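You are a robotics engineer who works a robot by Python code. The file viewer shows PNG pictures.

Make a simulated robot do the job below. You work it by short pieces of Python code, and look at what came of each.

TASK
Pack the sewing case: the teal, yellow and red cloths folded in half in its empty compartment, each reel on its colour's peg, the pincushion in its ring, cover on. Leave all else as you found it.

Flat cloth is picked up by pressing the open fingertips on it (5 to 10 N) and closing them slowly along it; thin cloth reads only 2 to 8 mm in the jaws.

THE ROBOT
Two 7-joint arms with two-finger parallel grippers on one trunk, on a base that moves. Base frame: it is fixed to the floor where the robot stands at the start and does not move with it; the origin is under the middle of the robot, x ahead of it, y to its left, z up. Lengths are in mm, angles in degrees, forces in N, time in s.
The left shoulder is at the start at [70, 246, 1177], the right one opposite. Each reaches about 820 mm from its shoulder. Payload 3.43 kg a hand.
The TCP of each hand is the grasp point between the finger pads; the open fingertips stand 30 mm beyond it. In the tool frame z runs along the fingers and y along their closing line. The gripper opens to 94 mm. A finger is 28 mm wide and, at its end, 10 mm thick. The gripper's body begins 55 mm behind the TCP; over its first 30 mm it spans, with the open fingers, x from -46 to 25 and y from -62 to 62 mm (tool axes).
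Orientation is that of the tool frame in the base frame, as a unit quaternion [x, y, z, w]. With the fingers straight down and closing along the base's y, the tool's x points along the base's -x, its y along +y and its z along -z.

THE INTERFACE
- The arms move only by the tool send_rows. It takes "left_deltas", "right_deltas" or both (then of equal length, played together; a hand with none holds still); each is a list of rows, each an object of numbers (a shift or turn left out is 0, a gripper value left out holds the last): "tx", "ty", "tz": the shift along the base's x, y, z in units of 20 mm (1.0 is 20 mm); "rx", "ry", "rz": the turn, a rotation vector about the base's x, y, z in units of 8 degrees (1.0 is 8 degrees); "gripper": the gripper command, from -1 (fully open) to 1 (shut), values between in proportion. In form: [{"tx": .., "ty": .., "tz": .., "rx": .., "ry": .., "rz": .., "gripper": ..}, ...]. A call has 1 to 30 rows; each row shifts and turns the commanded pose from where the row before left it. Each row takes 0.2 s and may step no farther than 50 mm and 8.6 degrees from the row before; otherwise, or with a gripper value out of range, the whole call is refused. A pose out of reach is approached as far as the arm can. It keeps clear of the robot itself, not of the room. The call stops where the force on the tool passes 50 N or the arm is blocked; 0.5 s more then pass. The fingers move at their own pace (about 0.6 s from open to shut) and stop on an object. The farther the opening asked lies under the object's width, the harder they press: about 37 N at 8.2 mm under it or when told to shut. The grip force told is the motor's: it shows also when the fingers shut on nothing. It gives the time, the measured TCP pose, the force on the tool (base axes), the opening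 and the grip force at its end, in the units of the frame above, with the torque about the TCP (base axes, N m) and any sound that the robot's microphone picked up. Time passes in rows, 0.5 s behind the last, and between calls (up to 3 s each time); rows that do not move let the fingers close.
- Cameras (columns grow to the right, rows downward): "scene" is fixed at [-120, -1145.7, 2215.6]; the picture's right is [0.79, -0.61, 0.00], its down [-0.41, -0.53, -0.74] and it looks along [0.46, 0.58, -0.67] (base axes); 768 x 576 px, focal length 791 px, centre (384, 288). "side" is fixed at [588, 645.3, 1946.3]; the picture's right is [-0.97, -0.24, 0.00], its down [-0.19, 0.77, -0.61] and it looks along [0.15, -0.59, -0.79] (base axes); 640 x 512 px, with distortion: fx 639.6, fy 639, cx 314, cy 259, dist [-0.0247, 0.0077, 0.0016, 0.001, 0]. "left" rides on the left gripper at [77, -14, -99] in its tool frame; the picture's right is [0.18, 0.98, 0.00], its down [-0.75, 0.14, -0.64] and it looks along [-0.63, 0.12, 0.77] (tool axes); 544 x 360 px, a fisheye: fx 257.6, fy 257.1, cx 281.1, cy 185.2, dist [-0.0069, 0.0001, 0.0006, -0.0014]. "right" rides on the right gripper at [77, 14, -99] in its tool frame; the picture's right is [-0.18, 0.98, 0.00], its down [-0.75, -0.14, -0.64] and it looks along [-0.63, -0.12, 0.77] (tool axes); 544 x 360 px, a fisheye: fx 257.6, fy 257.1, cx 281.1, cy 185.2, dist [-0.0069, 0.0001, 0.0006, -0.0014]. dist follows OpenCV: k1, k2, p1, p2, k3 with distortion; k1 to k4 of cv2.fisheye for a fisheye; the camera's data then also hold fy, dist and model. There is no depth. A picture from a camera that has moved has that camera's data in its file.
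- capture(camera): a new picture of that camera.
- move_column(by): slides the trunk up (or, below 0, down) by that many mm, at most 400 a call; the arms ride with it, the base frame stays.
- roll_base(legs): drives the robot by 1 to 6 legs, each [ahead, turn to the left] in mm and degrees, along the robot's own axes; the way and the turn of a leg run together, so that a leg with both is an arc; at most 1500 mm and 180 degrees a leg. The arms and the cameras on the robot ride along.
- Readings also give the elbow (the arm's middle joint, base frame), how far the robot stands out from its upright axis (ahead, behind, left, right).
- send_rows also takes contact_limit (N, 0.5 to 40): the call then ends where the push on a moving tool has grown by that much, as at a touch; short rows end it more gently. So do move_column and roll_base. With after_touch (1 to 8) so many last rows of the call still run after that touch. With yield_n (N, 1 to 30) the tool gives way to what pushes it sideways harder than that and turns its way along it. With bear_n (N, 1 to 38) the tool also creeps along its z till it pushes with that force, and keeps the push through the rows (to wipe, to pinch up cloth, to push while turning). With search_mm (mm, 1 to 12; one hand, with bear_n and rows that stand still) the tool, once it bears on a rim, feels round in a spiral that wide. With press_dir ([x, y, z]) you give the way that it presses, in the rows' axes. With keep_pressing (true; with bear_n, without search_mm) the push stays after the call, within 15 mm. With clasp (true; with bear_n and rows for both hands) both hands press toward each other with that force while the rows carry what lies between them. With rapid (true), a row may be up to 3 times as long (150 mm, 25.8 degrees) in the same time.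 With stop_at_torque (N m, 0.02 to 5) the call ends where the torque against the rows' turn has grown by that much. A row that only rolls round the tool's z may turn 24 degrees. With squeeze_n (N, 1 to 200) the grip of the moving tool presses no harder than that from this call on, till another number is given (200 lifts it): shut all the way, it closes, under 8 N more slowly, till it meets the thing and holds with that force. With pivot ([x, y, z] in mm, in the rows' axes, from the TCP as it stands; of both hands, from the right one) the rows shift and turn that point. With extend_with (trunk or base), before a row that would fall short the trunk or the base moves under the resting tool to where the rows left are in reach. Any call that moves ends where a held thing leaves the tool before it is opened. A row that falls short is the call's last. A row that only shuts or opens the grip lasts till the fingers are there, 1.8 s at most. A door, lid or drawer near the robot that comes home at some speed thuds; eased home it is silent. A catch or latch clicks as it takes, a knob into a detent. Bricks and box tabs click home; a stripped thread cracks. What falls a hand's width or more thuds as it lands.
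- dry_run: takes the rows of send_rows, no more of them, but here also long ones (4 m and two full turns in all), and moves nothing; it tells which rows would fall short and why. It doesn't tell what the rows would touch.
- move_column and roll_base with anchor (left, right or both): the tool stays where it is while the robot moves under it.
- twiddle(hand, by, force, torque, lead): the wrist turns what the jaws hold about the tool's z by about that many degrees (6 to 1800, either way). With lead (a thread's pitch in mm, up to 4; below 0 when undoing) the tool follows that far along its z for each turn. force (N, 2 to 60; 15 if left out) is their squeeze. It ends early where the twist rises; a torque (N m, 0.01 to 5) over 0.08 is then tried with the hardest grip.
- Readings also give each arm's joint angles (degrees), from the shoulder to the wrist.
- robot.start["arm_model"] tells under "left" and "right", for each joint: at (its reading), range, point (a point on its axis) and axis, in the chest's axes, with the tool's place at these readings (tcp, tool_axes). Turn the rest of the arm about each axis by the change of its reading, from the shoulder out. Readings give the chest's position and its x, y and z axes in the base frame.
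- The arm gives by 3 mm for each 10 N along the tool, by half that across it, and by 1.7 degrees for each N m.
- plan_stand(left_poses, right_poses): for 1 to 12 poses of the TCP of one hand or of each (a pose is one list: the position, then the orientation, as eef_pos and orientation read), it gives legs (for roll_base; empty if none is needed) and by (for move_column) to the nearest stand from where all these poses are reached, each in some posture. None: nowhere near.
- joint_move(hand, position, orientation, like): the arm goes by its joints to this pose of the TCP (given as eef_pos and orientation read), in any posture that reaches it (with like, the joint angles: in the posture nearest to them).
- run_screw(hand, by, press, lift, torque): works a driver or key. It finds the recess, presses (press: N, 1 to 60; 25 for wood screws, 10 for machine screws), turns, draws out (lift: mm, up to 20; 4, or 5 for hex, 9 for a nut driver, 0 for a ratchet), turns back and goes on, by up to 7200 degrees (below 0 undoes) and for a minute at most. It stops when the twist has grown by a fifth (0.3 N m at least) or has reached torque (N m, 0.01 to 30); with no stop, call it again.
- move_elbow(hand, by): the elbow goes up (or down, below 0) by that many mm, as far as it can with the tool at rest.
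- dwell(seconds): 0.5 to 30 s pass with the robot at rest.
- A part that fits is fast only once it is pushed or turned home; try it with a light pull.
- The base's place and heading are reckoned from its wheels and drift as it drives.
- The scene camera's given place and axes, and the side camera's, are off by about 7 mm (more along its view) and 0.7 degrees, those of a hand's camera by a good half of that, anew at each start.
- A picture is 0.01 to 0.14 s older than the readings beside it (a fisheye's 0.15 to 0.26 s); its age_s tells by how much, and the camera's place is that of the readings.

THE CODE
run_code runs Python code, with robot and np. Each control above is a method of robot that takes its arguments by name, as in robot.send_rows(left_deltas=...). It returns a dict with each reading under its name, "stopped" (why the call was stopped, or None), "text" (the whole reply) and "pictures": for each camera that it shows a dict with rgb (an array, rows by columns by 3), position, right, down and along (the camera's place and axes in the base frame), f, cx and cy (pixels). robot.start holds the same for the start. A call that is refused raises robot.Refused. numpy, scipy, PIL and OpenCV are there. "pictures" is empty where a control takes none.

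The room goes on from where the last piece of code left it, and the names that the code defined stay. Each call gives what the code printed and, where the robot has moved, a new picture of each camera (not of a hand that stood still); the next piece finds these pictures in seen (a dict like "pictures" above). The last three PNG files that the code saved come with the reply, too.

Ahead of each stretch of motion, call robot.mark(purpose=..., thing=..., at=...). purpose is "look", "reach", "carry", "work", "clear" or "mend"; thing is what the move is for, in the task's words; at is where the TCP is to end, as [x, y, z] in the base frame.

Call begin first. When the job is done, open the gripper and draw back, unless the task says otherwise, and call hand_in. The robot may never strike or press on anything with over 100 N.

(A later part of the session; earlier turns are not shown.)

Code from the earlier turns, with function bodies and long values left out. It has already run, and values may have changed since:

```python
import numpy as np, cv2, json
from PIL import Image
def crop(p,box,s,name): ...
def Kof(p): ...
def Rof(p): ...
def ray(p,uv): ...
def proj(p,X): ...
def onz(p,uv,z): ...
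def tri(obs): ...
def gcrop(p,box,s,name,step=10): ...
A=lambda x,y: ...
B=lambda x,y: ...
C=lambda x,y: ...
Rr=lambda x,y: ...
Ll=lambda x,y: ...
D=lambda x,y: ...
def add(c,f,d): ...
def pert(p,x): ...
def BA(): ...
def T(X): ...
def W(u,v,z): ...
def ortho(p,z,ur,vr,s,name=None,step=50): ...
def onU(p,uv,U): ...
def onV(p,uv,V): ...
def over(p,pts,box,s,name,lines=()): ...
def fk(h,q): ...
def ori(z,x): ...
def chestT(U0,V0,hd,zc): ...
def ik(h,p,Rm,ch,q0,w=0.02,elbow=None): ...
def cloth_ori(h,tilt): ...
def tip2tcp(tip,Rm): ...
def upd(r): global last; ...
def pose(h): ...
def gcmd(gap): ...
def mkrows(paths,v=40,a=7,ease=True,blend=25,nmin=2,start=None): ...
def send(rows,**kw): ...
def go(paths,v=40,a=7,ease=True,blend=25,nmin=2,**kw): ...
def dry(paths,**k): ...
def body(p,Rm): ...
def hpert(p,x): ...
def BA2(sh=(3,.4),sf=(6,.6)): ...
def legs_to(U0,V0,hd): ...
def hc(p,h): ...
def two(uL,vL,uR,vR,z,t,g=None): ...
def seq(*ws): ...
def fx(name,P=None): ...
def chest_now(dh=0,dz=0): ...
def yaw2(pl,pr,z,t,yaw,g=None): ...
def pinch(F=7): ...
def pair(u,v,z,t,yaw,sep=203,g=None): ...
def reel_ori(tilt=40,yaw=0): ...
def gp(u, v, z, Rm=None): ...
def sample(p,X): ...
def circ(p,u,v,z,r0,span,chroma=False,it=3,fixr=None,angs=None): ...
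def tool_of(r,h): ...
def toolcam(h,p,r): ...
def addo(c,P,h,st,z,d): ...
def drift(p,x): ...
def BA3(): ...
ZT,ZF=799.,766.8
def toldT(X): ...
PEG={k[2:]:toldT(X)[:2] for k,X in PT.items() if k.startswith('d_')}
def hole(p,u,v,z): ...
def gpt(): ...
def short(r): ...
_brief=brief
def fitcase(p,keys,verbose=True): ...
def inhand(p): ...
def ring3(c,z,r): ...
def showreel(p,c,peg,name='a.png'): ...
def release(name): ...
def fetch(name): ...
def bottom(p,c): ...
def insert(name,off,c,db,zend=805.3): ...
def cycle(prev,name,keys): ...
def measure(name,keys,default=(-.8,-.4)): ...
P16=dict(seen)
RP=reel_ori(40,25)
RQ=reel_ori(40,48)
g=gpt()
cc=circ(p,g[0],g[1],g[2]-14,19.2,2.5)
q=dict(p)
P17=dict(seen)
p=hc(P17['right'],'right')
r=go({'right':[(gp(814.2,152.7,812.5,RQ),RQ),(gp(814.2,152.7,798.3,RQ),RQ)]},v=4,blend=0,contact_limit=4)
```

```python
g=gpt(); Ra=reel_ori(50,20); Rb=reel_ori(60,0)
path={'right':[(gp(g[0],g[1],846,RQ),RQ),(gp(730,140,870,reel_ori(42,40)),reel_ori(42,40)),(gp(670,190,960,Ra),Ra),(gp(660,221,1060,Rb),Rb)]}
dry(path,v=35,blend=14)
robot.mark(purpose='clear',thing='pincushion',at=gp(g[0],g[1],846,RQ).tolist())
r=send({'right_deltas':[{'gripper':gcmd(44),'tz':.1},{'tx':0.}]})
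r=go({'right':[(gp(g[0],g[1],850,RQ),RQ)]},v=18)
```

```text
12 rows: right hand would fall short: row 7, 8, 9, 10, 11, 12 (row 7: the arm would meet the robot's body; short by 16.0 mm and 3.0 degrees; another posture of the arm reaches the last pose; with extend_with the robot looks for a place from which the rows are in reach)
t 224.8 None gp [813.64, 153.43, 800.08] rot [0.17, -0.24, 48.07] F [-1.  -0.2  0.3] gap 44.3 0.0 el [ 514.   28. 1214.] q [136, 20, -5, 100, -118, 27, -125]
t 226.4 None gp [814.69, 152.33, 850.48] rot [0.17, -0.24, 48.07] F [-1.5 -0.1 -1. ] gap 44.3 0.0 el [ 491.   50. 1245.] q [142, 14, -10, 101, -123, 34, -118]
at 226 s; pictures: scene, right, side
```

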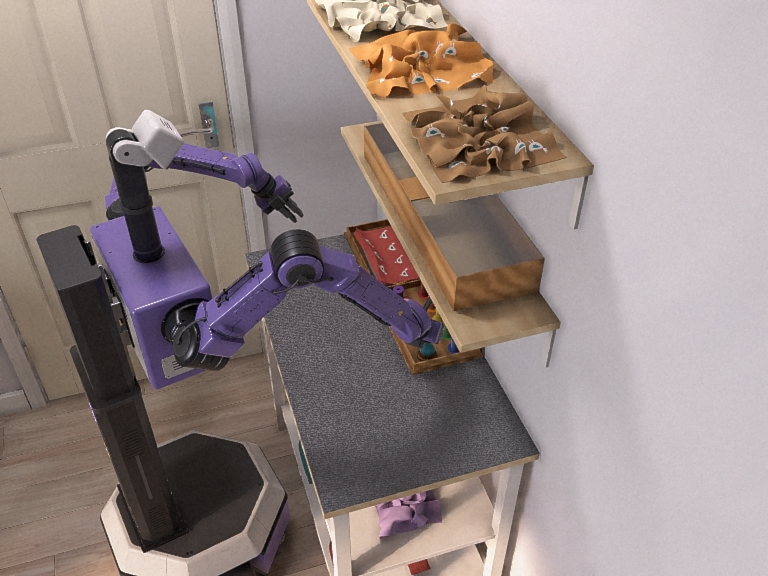

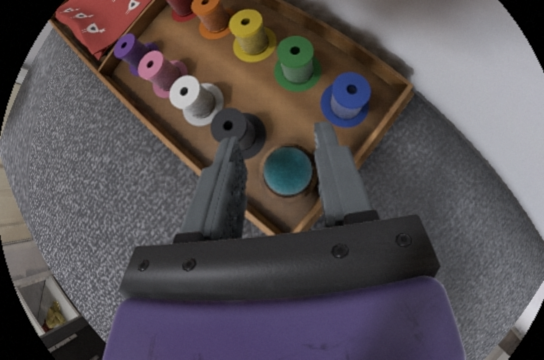

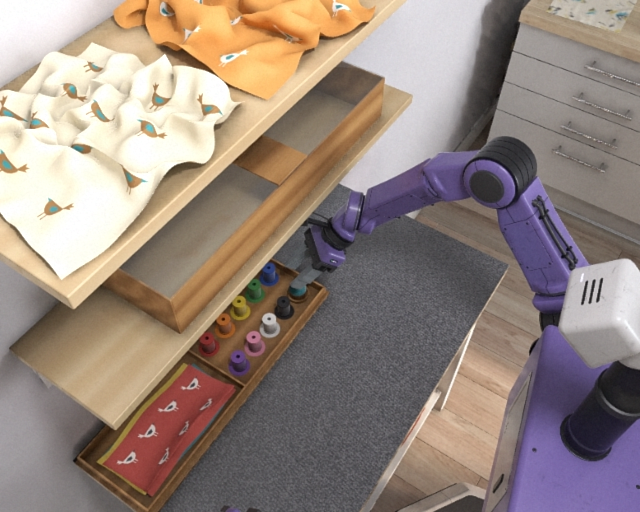

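```python
P18=dict(seen); p=hc(P18['right'],'right')
crop(P18['right'],(100,0,430,240),4,'a.png'); crop(P18['scene'],(380,270,500,390),8,'b.png')
g=gpt()
for nm,wps in dict(a=[((740,100,875),42,30),((690,40,930),50,5)],b=[((740,140,875),40,20),((695,130,930),45,0)],c=[((740,140,875),40,20),((695,130,930),45,0),((690,130,1100),55,0)],
   d=[((740,100,875),42,20),((695,60,930),45,0),((690,60,1100),55,0)],e=[((740,160,875),40,40),((690,200,930),45,35),((690,221,1100),50,30)]).items():
    print(nm,end=' '); dry({'right':[(gp(*w,reel_ori(t,y)),reel_ori(t,y)) for w,t,y in wps]},v=35,blend=14)
```

```text
a 8 rows: every row is in reach
b 9 rows: every row is in reach
c 14 rows: every row is in reach
d 14 rows: right hand would fall short: row 8, 9, 10, 11, 12, 13, 14 (row 8: the arm would meet the robot's body; short by 3.0 mm and 1.0 degrees; another posture of the arm reaches the last pose; with extend_with the robot looks for a place from which the rows are in reach)
e 11 rows: every row is in reach
at 226 s; pictures: scene, side, a.png, b.png
```

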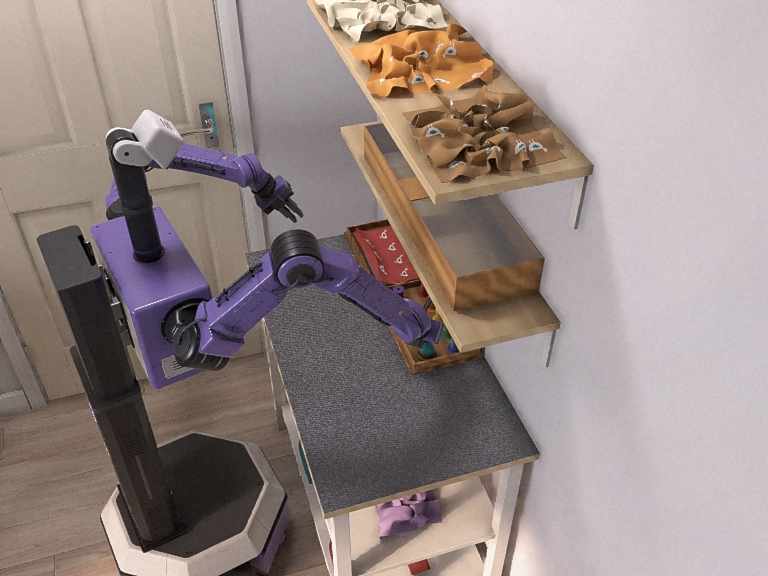

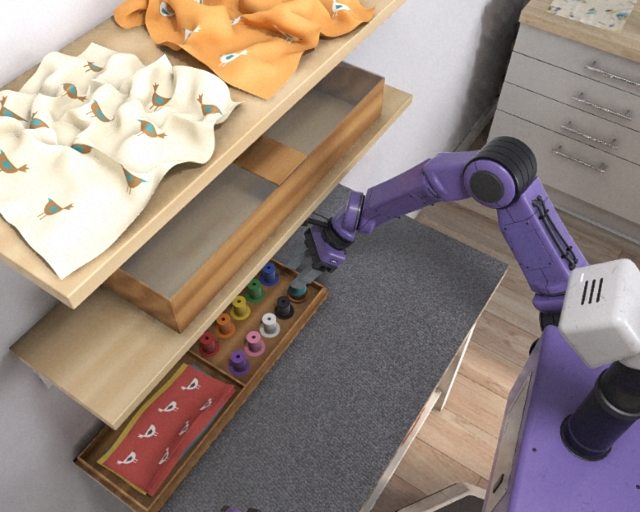

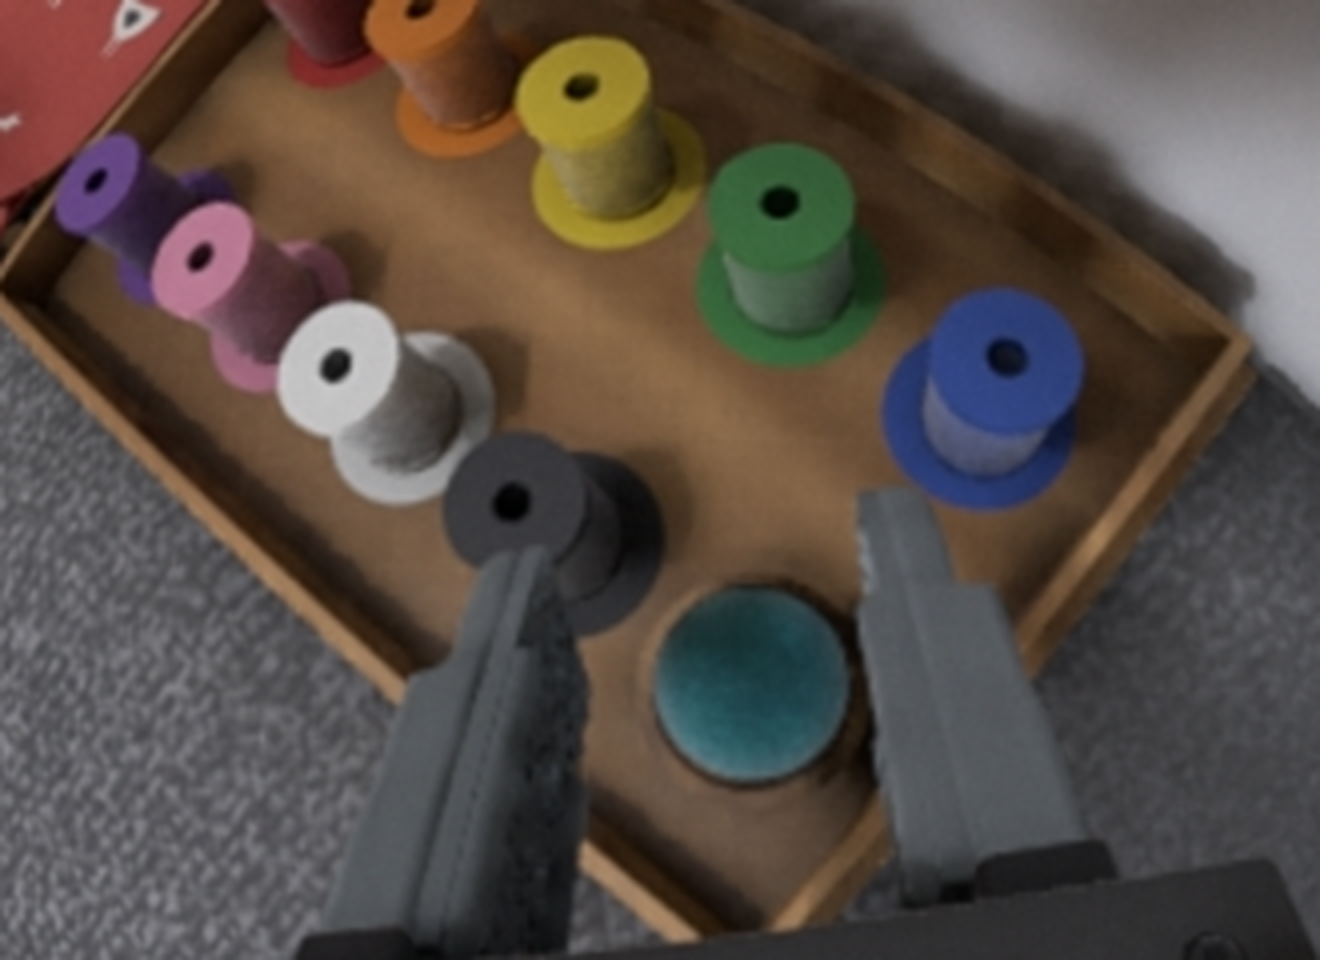

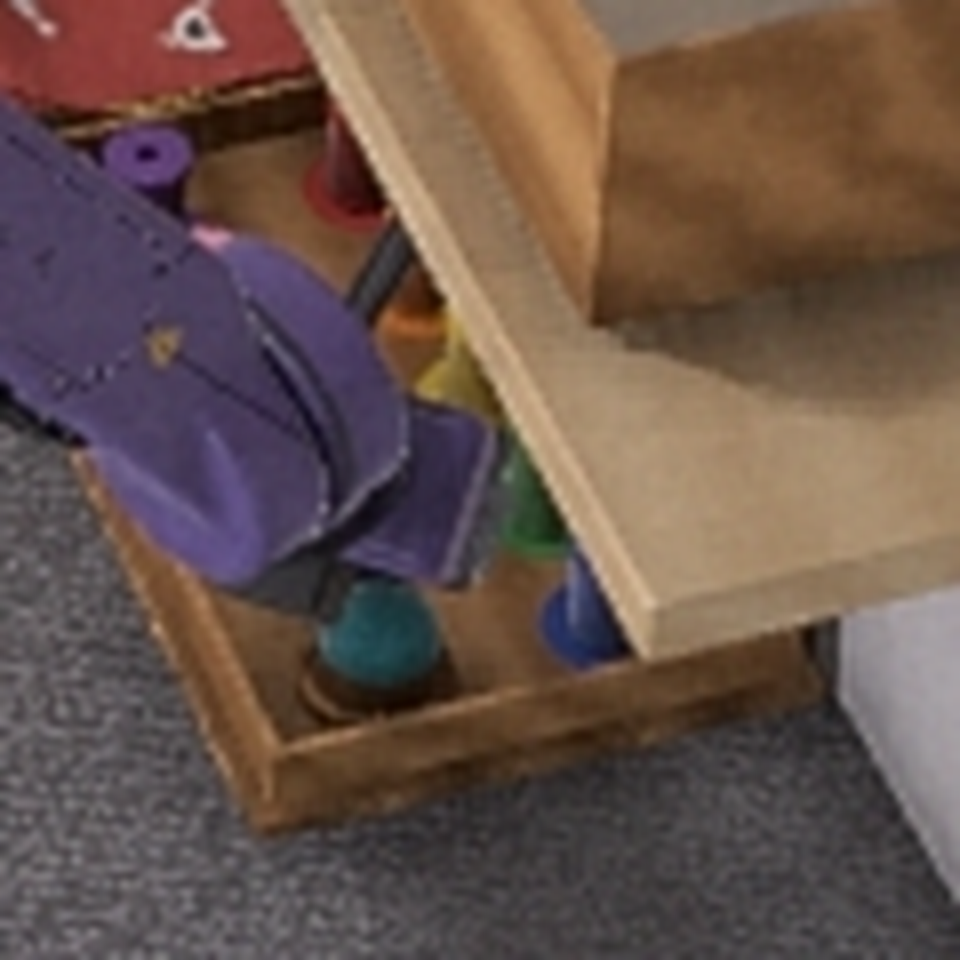

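```python
brief=_brief
Lm=cloth_ori('left',35)
path={'right':[(gp(740,140,875,reel_ori(40,20)),reel_ori(40,20)),(gp(695,135,935,reel_ori(45,0)),reel_ori(45,0)),(gp(690,160,1000,reel_ori(52,0)),reel_ori(52,0))],
      'left':[(tip2tcp(W(640,730,880),Lm),Lm),(tip2tcp(W(680,790,880),Lm),Lm),(tip2tcp(W(700,815,880),Lm),Lm)]}
rows=mkrows(path,v=35,blend=14); t=robot.dry_run(**rows)['text']; print(t)
if 'every row' in t:
    robot.mark(purpose='reach',thing='cover',at=W(850,221,1255).tolist())
    r=send(rows)
    if not r['stopped']: r=upd(robot.move_column(by=200)); brief(r)
```

```text
every row is in reach
t 229.5 stopped: None
  left tcp [683.3 815.1 904.6] tip [700.4 815.1 880. ] F [-0.2  0.7  1.8] M [-0.11, 0.06, -0.08] gap 13.3 0.1 q [98, 71, 84, 94, -76, -67, -59] el [ 240.  846. 1054.]
  right tcp [ 679.8  160.3 1008. ] tip [703.3 160.3 989.4] F [ 0.4 -0.7 -1.4] M [0.02, -0.12, 0.08] gap 44.3 0.1 q [169, 58, 28, 140, -91, -77, -69] el [ 394. -139. 1197.]
  base [260.7, 234.5, -7.6] chest z 1040.5 ["left joints allow a turn about the tool's z of: [110.0, -230.0]", "right joints allow a turn about the tool's z of: [240.0, -100.0]"]
t 232.4 stopped: None
  left tcp [ 683.3  814.9 1103.8] tip [ 700.5  815.  1079.2] F [0.2 1.1 1.7] M [-0.15, 0.08, -0.15] gap 13.3 0.0 q [96, 71, 86, 94, -77, -67, -59] el [ 240.  846. 1251.]
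  right tcp [ 680.   160.3 1206.8] tip [ 703.6  160.3 1188.2] F [ 1.  -0.7 -0.8] M [-0.0, 0.01, 0.08] gap 44.3 0.1 q [169, 58, 28, 140, -92, -76, -69] el [ 394. -138. 1397.]
  base [260.7, 234.5, -7.6] chest z 1239.6 []
at 232 s; pictures: scene, right, left, side
```

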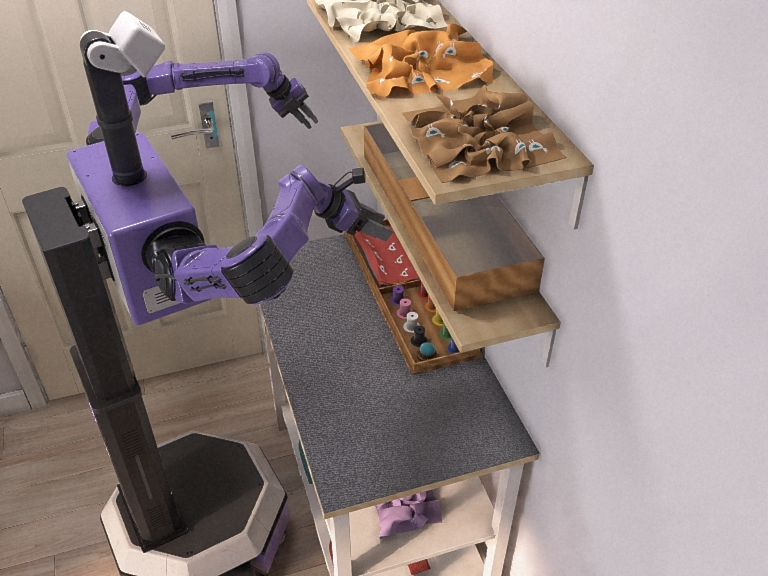

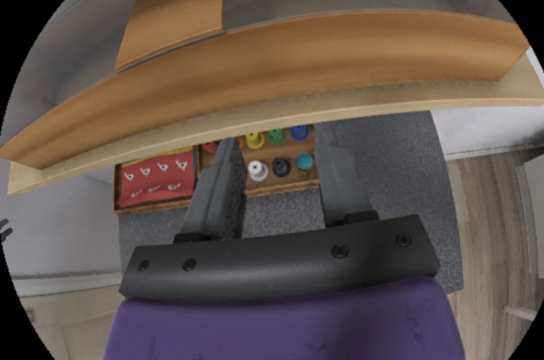

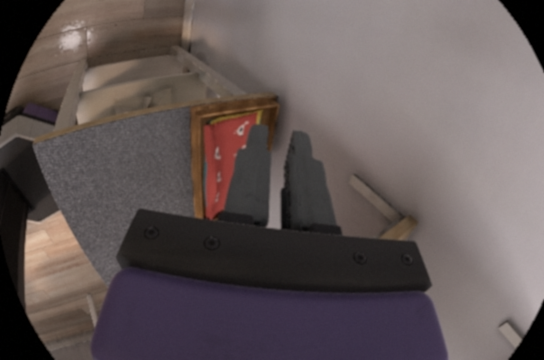

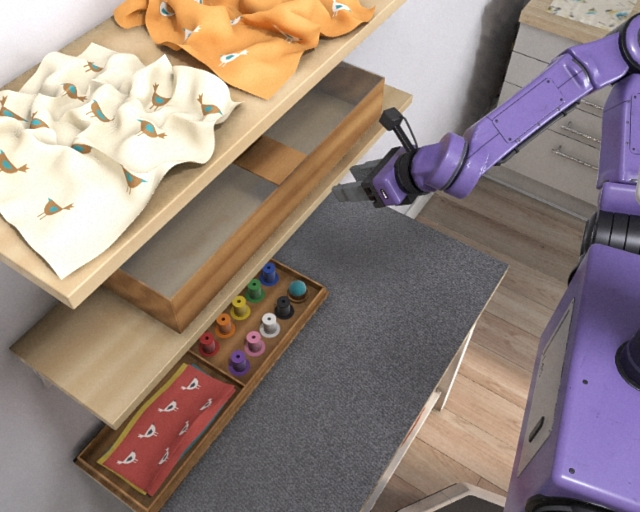

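```python
P19=dict(seen)
Rc=reel_ori(58,0)
path={'right':[(gp(705,200,1270,Rc),Rc),(gp(755,221,1295,Rc),Rc,70)]}
rows=mkrows(path,v=30,blend=14); t=robot.dry_run(**rows)['text']; print(t)
if 'every row' in t: r=send(rows)
```

```text
every row is in reach
t 234.3 stopped: None
  left tcp [ 683.5  815.  1104.4] tip [ 700.7  815.1 1079.8] F [0.1 0.9 1.4] M [-0.15, 0.08, -0.13] gap 13.3 0.1 q [96, 71, 86, 94, -77, -67, -59] el [ 240.  846. 1252.]
  right tcp [ 743.4  221.5 1302.6] tip [ 768.8  221.4 1286.7] F [ 0.2 -0.6 -0.5] M [-0.02, -0.06, 0.08] gap 70.3 0.0 q [149, 48, 55, 120, -85, -85, -72] el [ 449.  -87. 1413.]
  base [260.7, 234.5, -7.6] chest z 1240.4 ["right joints allow a turn about the tool's z of: [240.0, -100.0]"]
at 234 s; pictures: scene, right, side
```

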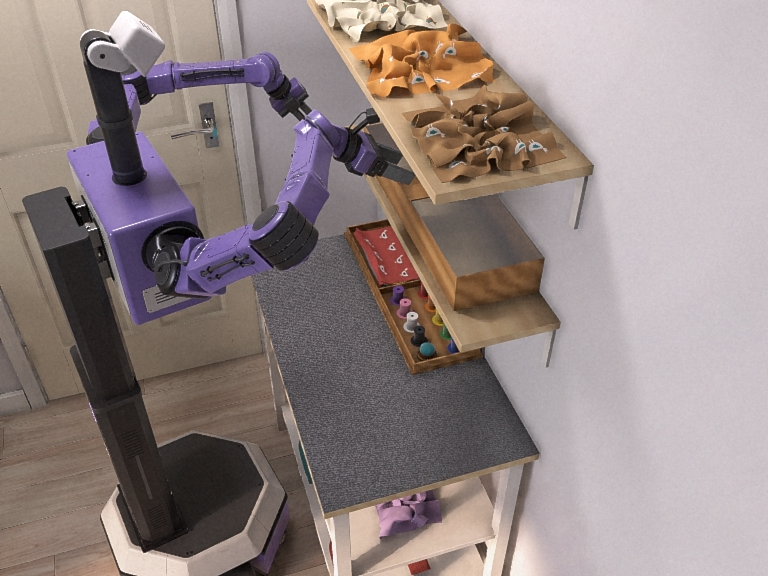

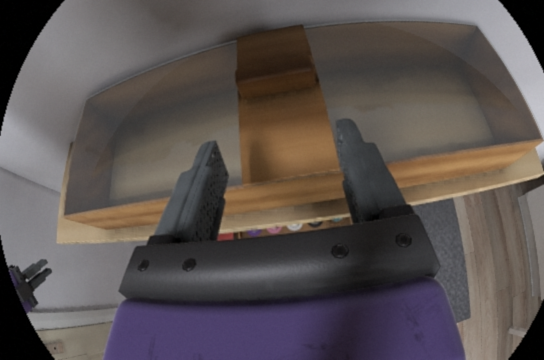

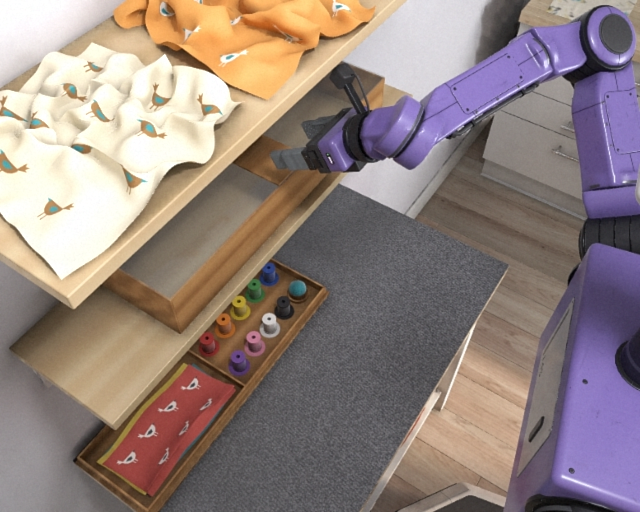

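```python
P20=dict(seen); p=hc(P20['right'],'right'); print(T(p['position']))
q=dict(p); q['rgb']=(255*(p['rgb']/255.)**.65).astype(np.uint8)
gcrop(q,(210,10,350,130),9,'a.png')
ortho(q,1226,(740,990),(-110,550),2.1,'b.png',step=20)
gcrop(P19['right'],(100,0,260,90),8,'c.png')
```

```text
[ 700.1  204.8 1426.4]
at 234 s; pictures: a.png, b.png, c.png
```

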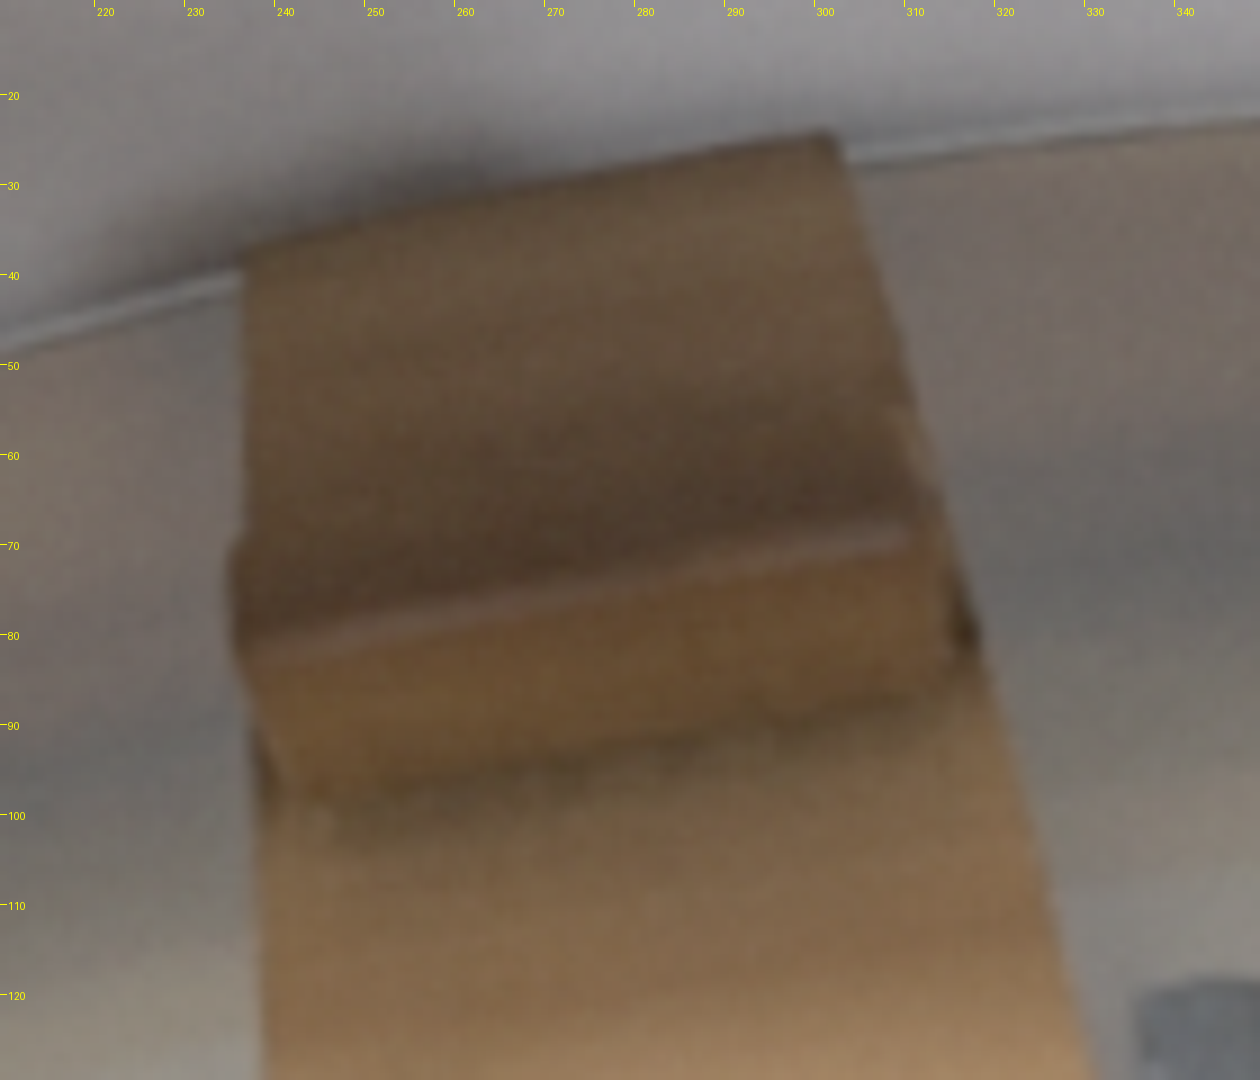

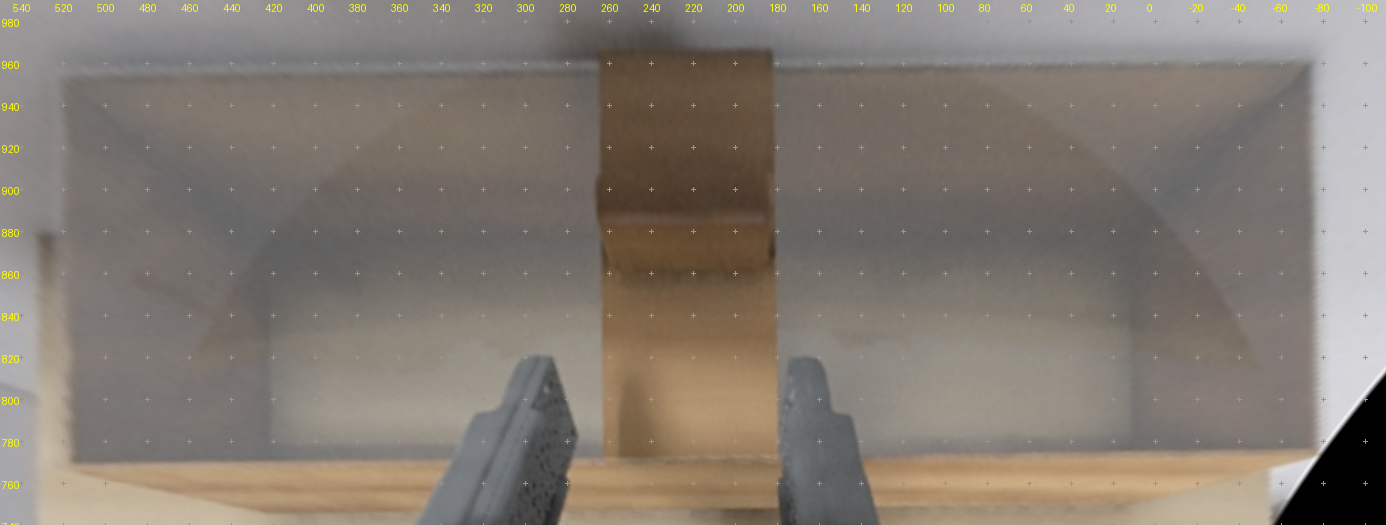

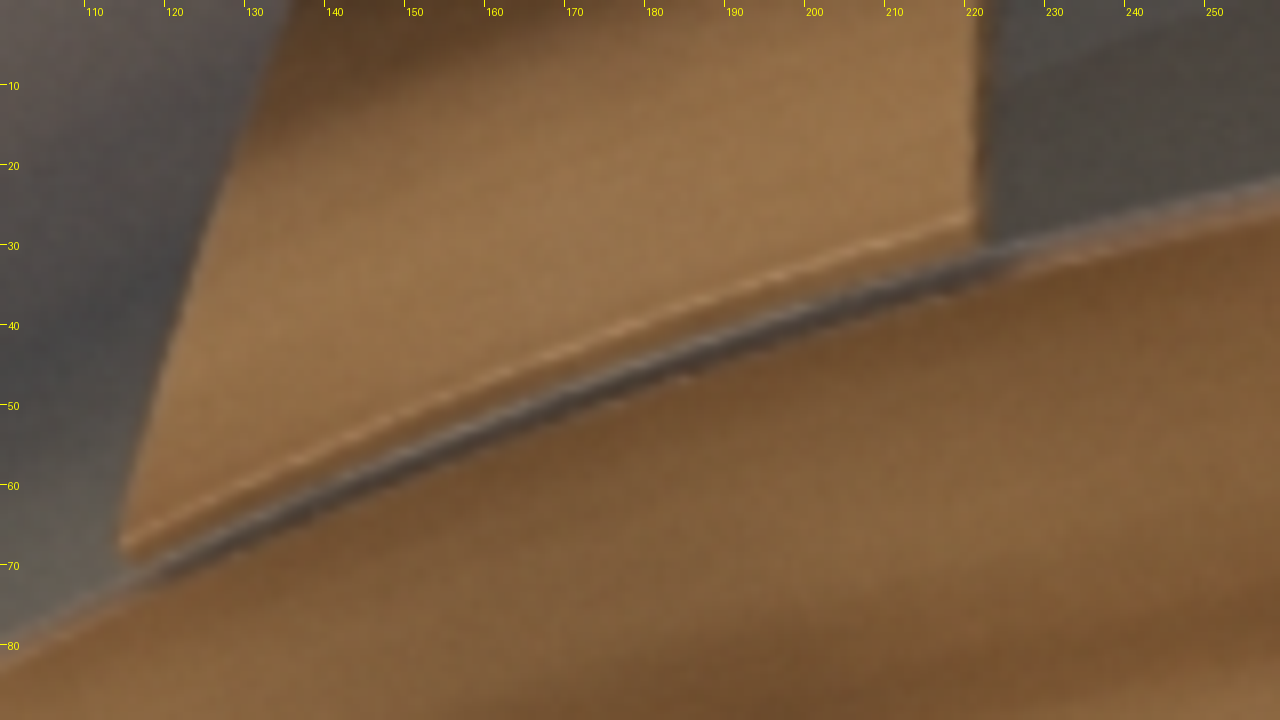

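```python
RC=reel_ori(52,0.56)
def hp(u,v,z,Rm=None):  # TCP that puts the fingers' lowest corner line at u,v,z
    Rm=RC if Rm is None else Rm
    return W(u,v,z)+14*Rm[:,0]-30*Rm[:,2]
def cpt():
    p,Rm=pose('right'); return T(p-14*Rm[:,0]+30*Rm[:,2])
print(T(hp(864,222.3,1238)))
dry({'right':[(hp(864,222.3,1238),RC),(hp(864,222.3,1252),RC),(hp(760,290,1252),RC),(hp(638,385,1252),RC),(hp(638,405,915),RC),(hp(852,409,913),RC),(hp(852,409,865),RC)]},v=45,blend=10)
robot.mark(purpose='reach',thing='cover',at=hp(864,222.3,1238).tolist())
r=go({'right':[(hp(835,222.3,1258),RC,90),(hp(864,222.3,1239),RC,90)]},v=20,blend=10)
print(cpt())
```

```text
[ 849.   222.2 1267.5]
24 rows: every row is in reach
t 236.2 stopped: None
  left tcp [ 683.4  815.  1104.4] tip [ 700.6  815.  1079.8] F [0.2 1.  1.5] M [-0.14, 0.08, -0.13] gap 13.3 0.1 q [96, 71, 86, 94, -77, -67, -59] el [ 240.  847. 1252.]
  right tcp [ 849.2  221.7 1268.6] tip [ 872.9  222.1 1250.2] F [ 0.2 -0.3 -0.3] M [-0.02, -0.03, 0.04] gap 90.4 0.0 q [135, 41, 56, 97, -87, -72, -89] el [ 495.  -48. 1395.]
  base [260.7, 234.5, -7.6] chest z 1240.5 ["right joints allow a turn about the tool's z of: [260.0, -80.0]"]
[ 864.4  221.9 1239.2]
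at 236 s; pictures: scene, right, side
```

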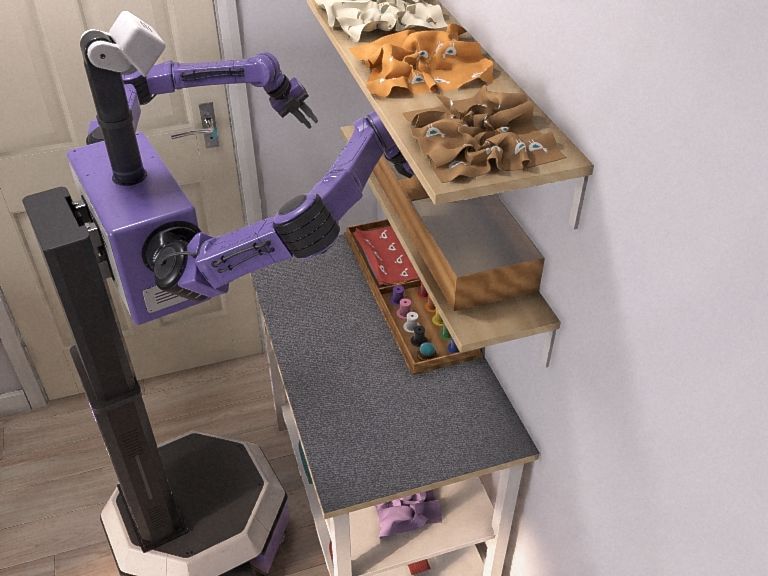

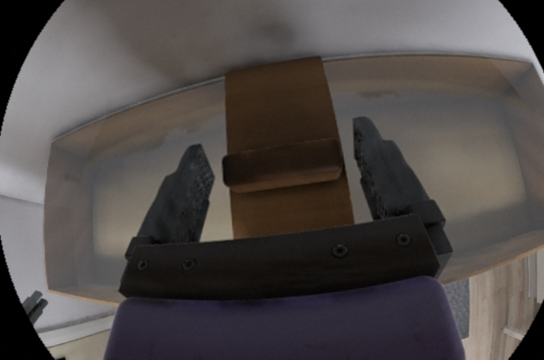

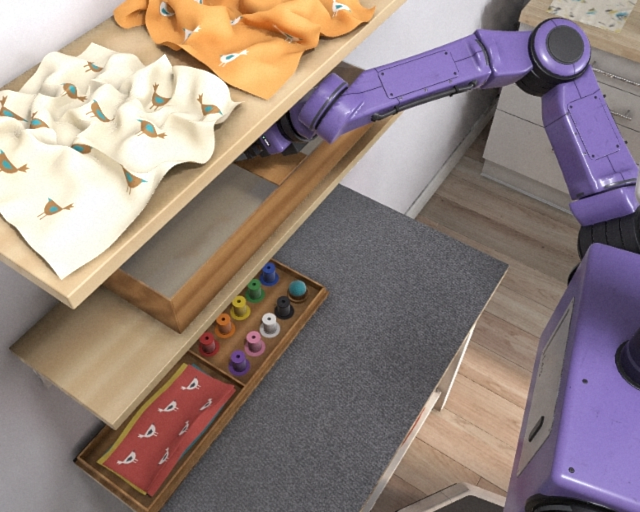

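```python
P21=dict(seen); p=hc(P21['right'],'right'); print(T(p['position']))
q=dict(p); q['rgb']=(255*(p['rgb']/255.)**.6).astype(np.uint8)
gcrop(q,(200,45,380,215),7,'a.png')
ortho(q,1226,(740,990),(-110,550),2.1,'b.png',step=20)
gcrop(q,(30,120,130,320),6,'c.png')
```

```text
[ 818.8  204.  1395.8]
at 236 s; pictures: a.png, b.png, c.png
```

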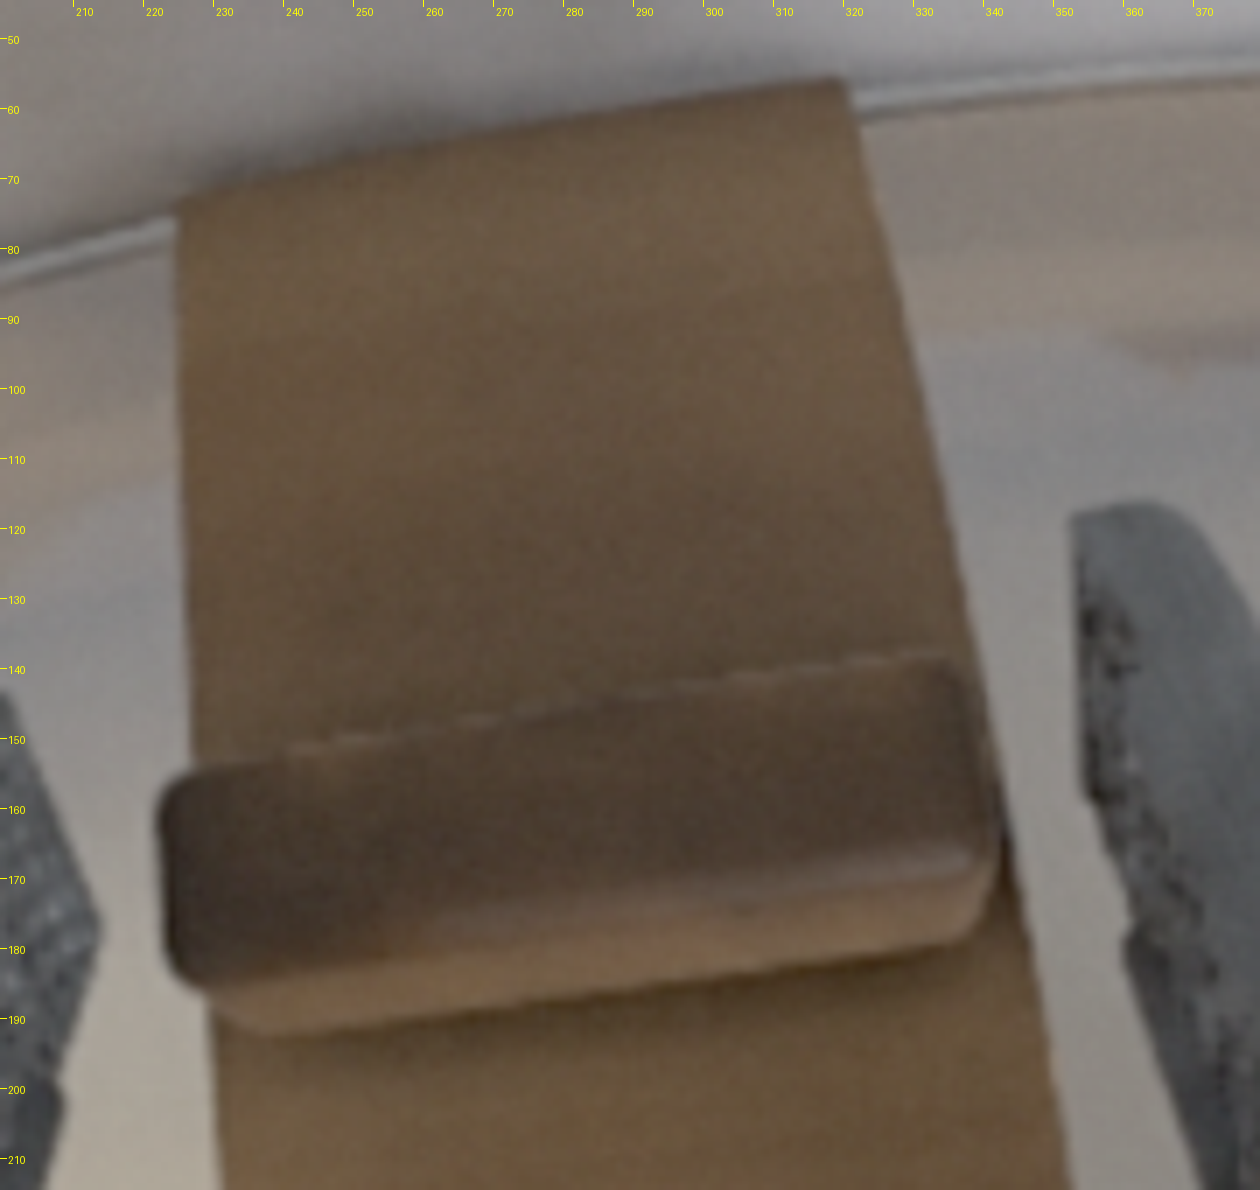

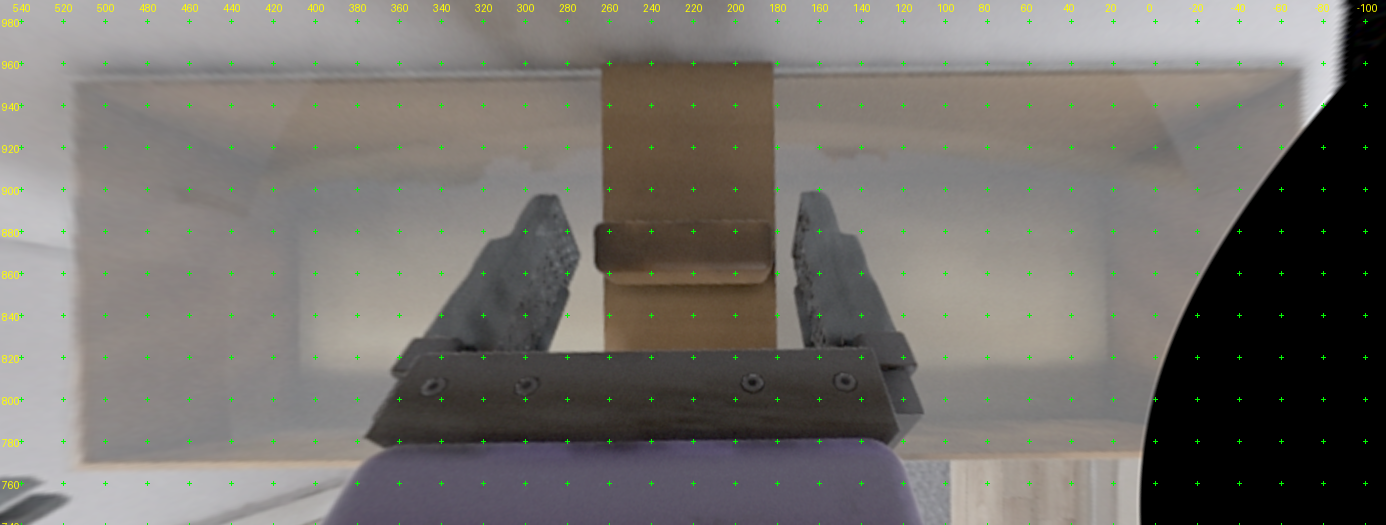

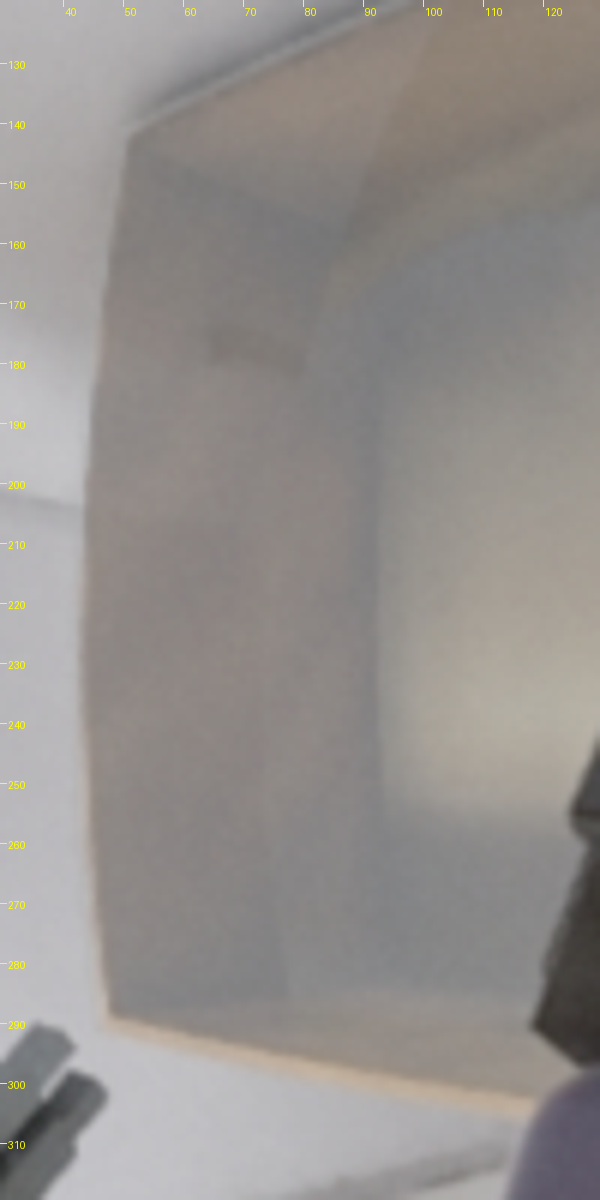

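```python
a,b,c0=hc(P20['right'],'right'),hc(P21['right'],'right'),hc(P19['right'],'right')
for nm,o in dict(sl=[(a,(236.3,37.3)),(b,(224.5,73))],sr=[(a,(302.3,23.8)),(b,(320.3,55.3))],hb=[(a,(277,93.3)),(b,(287,185.3))],ht=[(a,(274,76)),(b,(284,177))],
   fl=[(a,(242.5,183.5)),(c0,(114.3,67))],fr=[(a,(338,169)),(c0,(221,26))]).items():
    X,e=tri(o); print(nm,T(X),e)
for z in(1232,1234): print(z,[T(onz(b,uv,z)) for uv in[(224.5,73),(320.3,55.3),(287,185.3),(230.5,214),(352.5,214)]])
for z in(1256,1259): print(z,[T(onz(b,uv,z)) for uv in[(222.3,169),(340.3,155),(281,145),(284,177)]])
```

```text
sl [ 952.   261.2 1235.9] [array([0.6, 0.1]), array([-0.9, -0.1])]
sr [ 950.1  183.5 1238.7] [array([0., 0.]), array([-0.,  0.])]
hb [ 853.6  221.7 1234.6] [array([ 1.2, -0.1]), array([-1.7,  0.2])]
ht [ 852.9  220.1 1260.2] [array([ 1.2, -0.1]), array([-1.8,  0.2])]
fl [ 770.1  260.1 1233.4] [array([ 0.1, -0.2]), array([-0.1,  0.2])]
fr [ 771.   180.8 1232.6] [array([ 1. , -0.9]), array([-1.3,  1.3])]
1232 [array([ 954.9,  261.8, 1232. ]), array([ 955.6,  182.6, 1232. ]), array([ 854.1,  220.9, 1232. ]), array([ 839.5,  260.9, 1232. ]), array([ 830.1,  181.3, 1232. ])]
1234 [array([ 953.3,  261.1, 1234. ]), array([ 954. ,  182.9, 1234. ]), array([ 853.7,  220.7, 1234. ]), array([ 839.3,  260.2, 1234. ]), array([ 829.9,  181.5, 1234. ])]
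1256 [array([ 864.,  256., 1256.]), array([ 862.3,  186.3, 1256. ]), array([ 873.3,  219.3, 1256. ]), array([ 853.9,  219.6, 1256. ])]
1259 [array([ 863. ,  254.9, 1259. ]), array([ 861.4,  186.7, 1259. ]), array([ 872.1,  219. , 1259. ]), array([ 853.1,  219.3, 1259. ])]
at 236 s; pictures: none, as the robot has not moved
```

```python
rows=mkrows({'right':[(hp(863.3,221.5,1237),RC,78)]},v=5)
rows['right_deltas']+=[{'gripper':1.0},{'tx':0.}]
r=send(rows); print(cpt()); C0=cpt(); R0=pose('right')[1]; F0=np.array(r['right_contact_force']); M0=np.array(r['right_torque'])
assert 64<r['right_finger_gap']<73 and r['right_finger_force']>25
robot.mark(purpose='carry',thing='cover',at=hp(852,409,866).tolist())
r=go({'right':[(hp(862,221.5,1251),RC)]},v=6); print(cpt())
```

```text
t 237.7 stopped: None
  left tcp [ 683.2  814.9 1104.5] tip [ 700.4  815.  1079.9] F [0.3 1.  1.3] M [-0.14, 0.07, -0.13] gap 13.3 0.1 q [96, 71, 86, 94, -77, -67, -59] el [ 240.  847. 1252.]
  right tcp [ 848.3  221.1 1266.4] tip [ 871.8  221.3 1247.8] F [ 0.3 -0.4 -0.3] M [-0.03, -0.11, 0.01] gap 69.8 37.1 q [135, 41, 56, 97, -86, -72, -88] el [ 496.  -47. 1395.]
  base [260.7, 234.5, -7.6] chest z 1240.5 ["right joints allow a turn about the tool's z of: [260.0, -80.0]"]
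[ 863.2  221.3 1236.8]
t 239.9 stopped: None
  left tcp [ 684.2  814.9 1104.1] tip [ 701.3  814.9 1079.5] F [0.2 0.6 1.4] M [-0.09, 0.07, -0.1] gap 13.3 0.0 q [96, 71, 86, 94, -77, -67, -59] el [ 240.  847. 1252.]
  right tcp [ 846.8  221.1 1280.3] tip [ 870.4  221.5 1261.8] F [ 0.7 -0.6 -8. ] M [0.0, 0.04, 0.04] gap 69.8 37.0 q [137, 41, 56, 97, -84, -73, -90] el [ 492.  -48. 1400.]
  base [260.7, 234.5, -7.6] chest z 1240.5 ["right joints allow a turn about the tool's z of: [260.0, -80.0]"]
[ 861.7  221.4 1250.8]
at 240 s; pictures: scene, right, side
```

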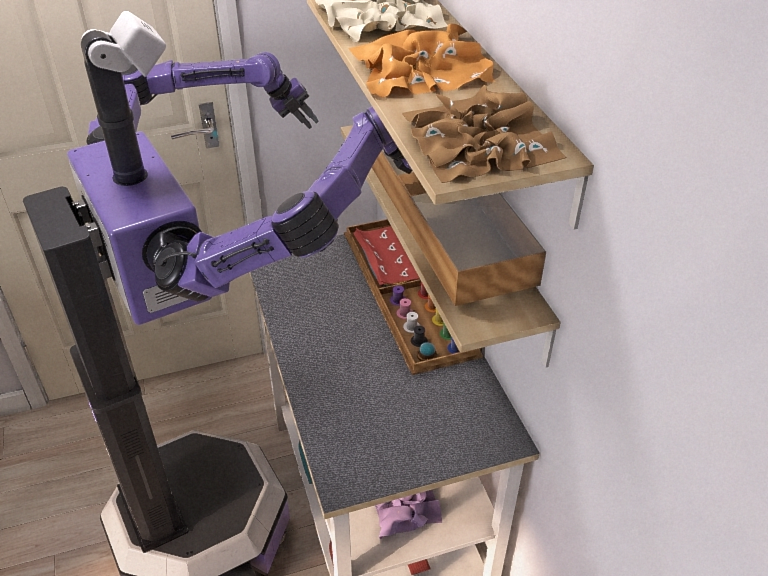

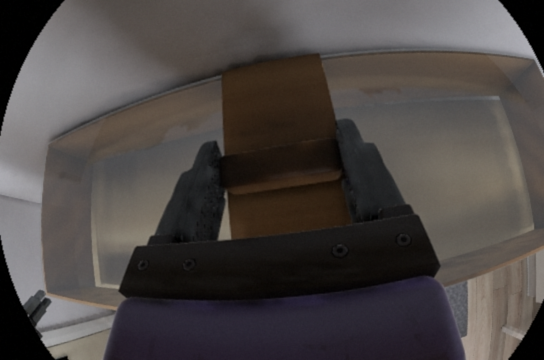

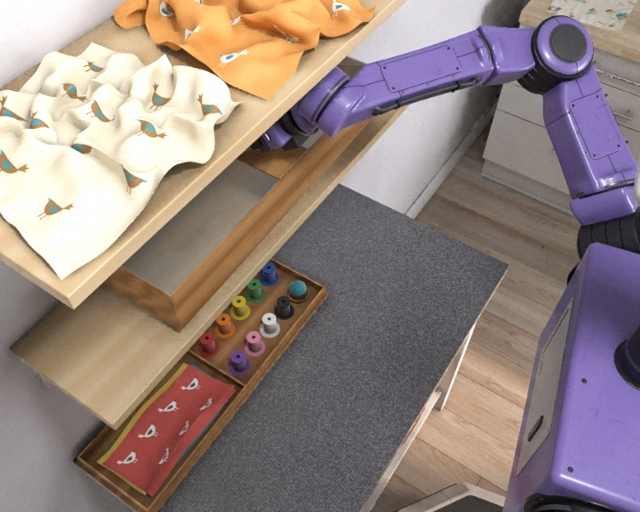

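```python
P22=dict(seen)
def wld(u,v,z): return W(u-8.95,v-.74,z)   # told -> fixed cameras' frame
def box(c,yaw,L,Wd,z0,z1):
    a=np.radians(yaw); du=np.array([np.cos(a),np.sin(a)]); dv=np.array([-np.sin(a),np.cos(a)])
    cs_=[np.array(c)+su*Wd/2*du+sv*L/2*dv for su,sv in((-1,-1),(-1,1),(1,1),(1,-1),(-1,-1))]
    return [[wld(*x,z0) for x in cs_],[wld(*x,z1) for x in cs_]]+[[wld(*x,z0),wld(*x,z1)] for x in cs_[:4]]
g=cpt(); Lb=box((g[0]-.8,g[1]),.56,591,186,g[2]-97,g[2]-10)
over(fx('scene'),[],(350,110,560,330),5.5,'a.png',lines=Lb)
over(fx('side'),[],(90,50,410,345),4,'b.png',lines=Lb)
Lb=box((862.4,221.3),.56,591,186,1139.8,1226.8)
over(fx('scene',P19),[],(350,110,560,330),5.5,'c.png',lines=Lb)
```

```text
at 240 s; pictures: a.png, b.png, c.png
```

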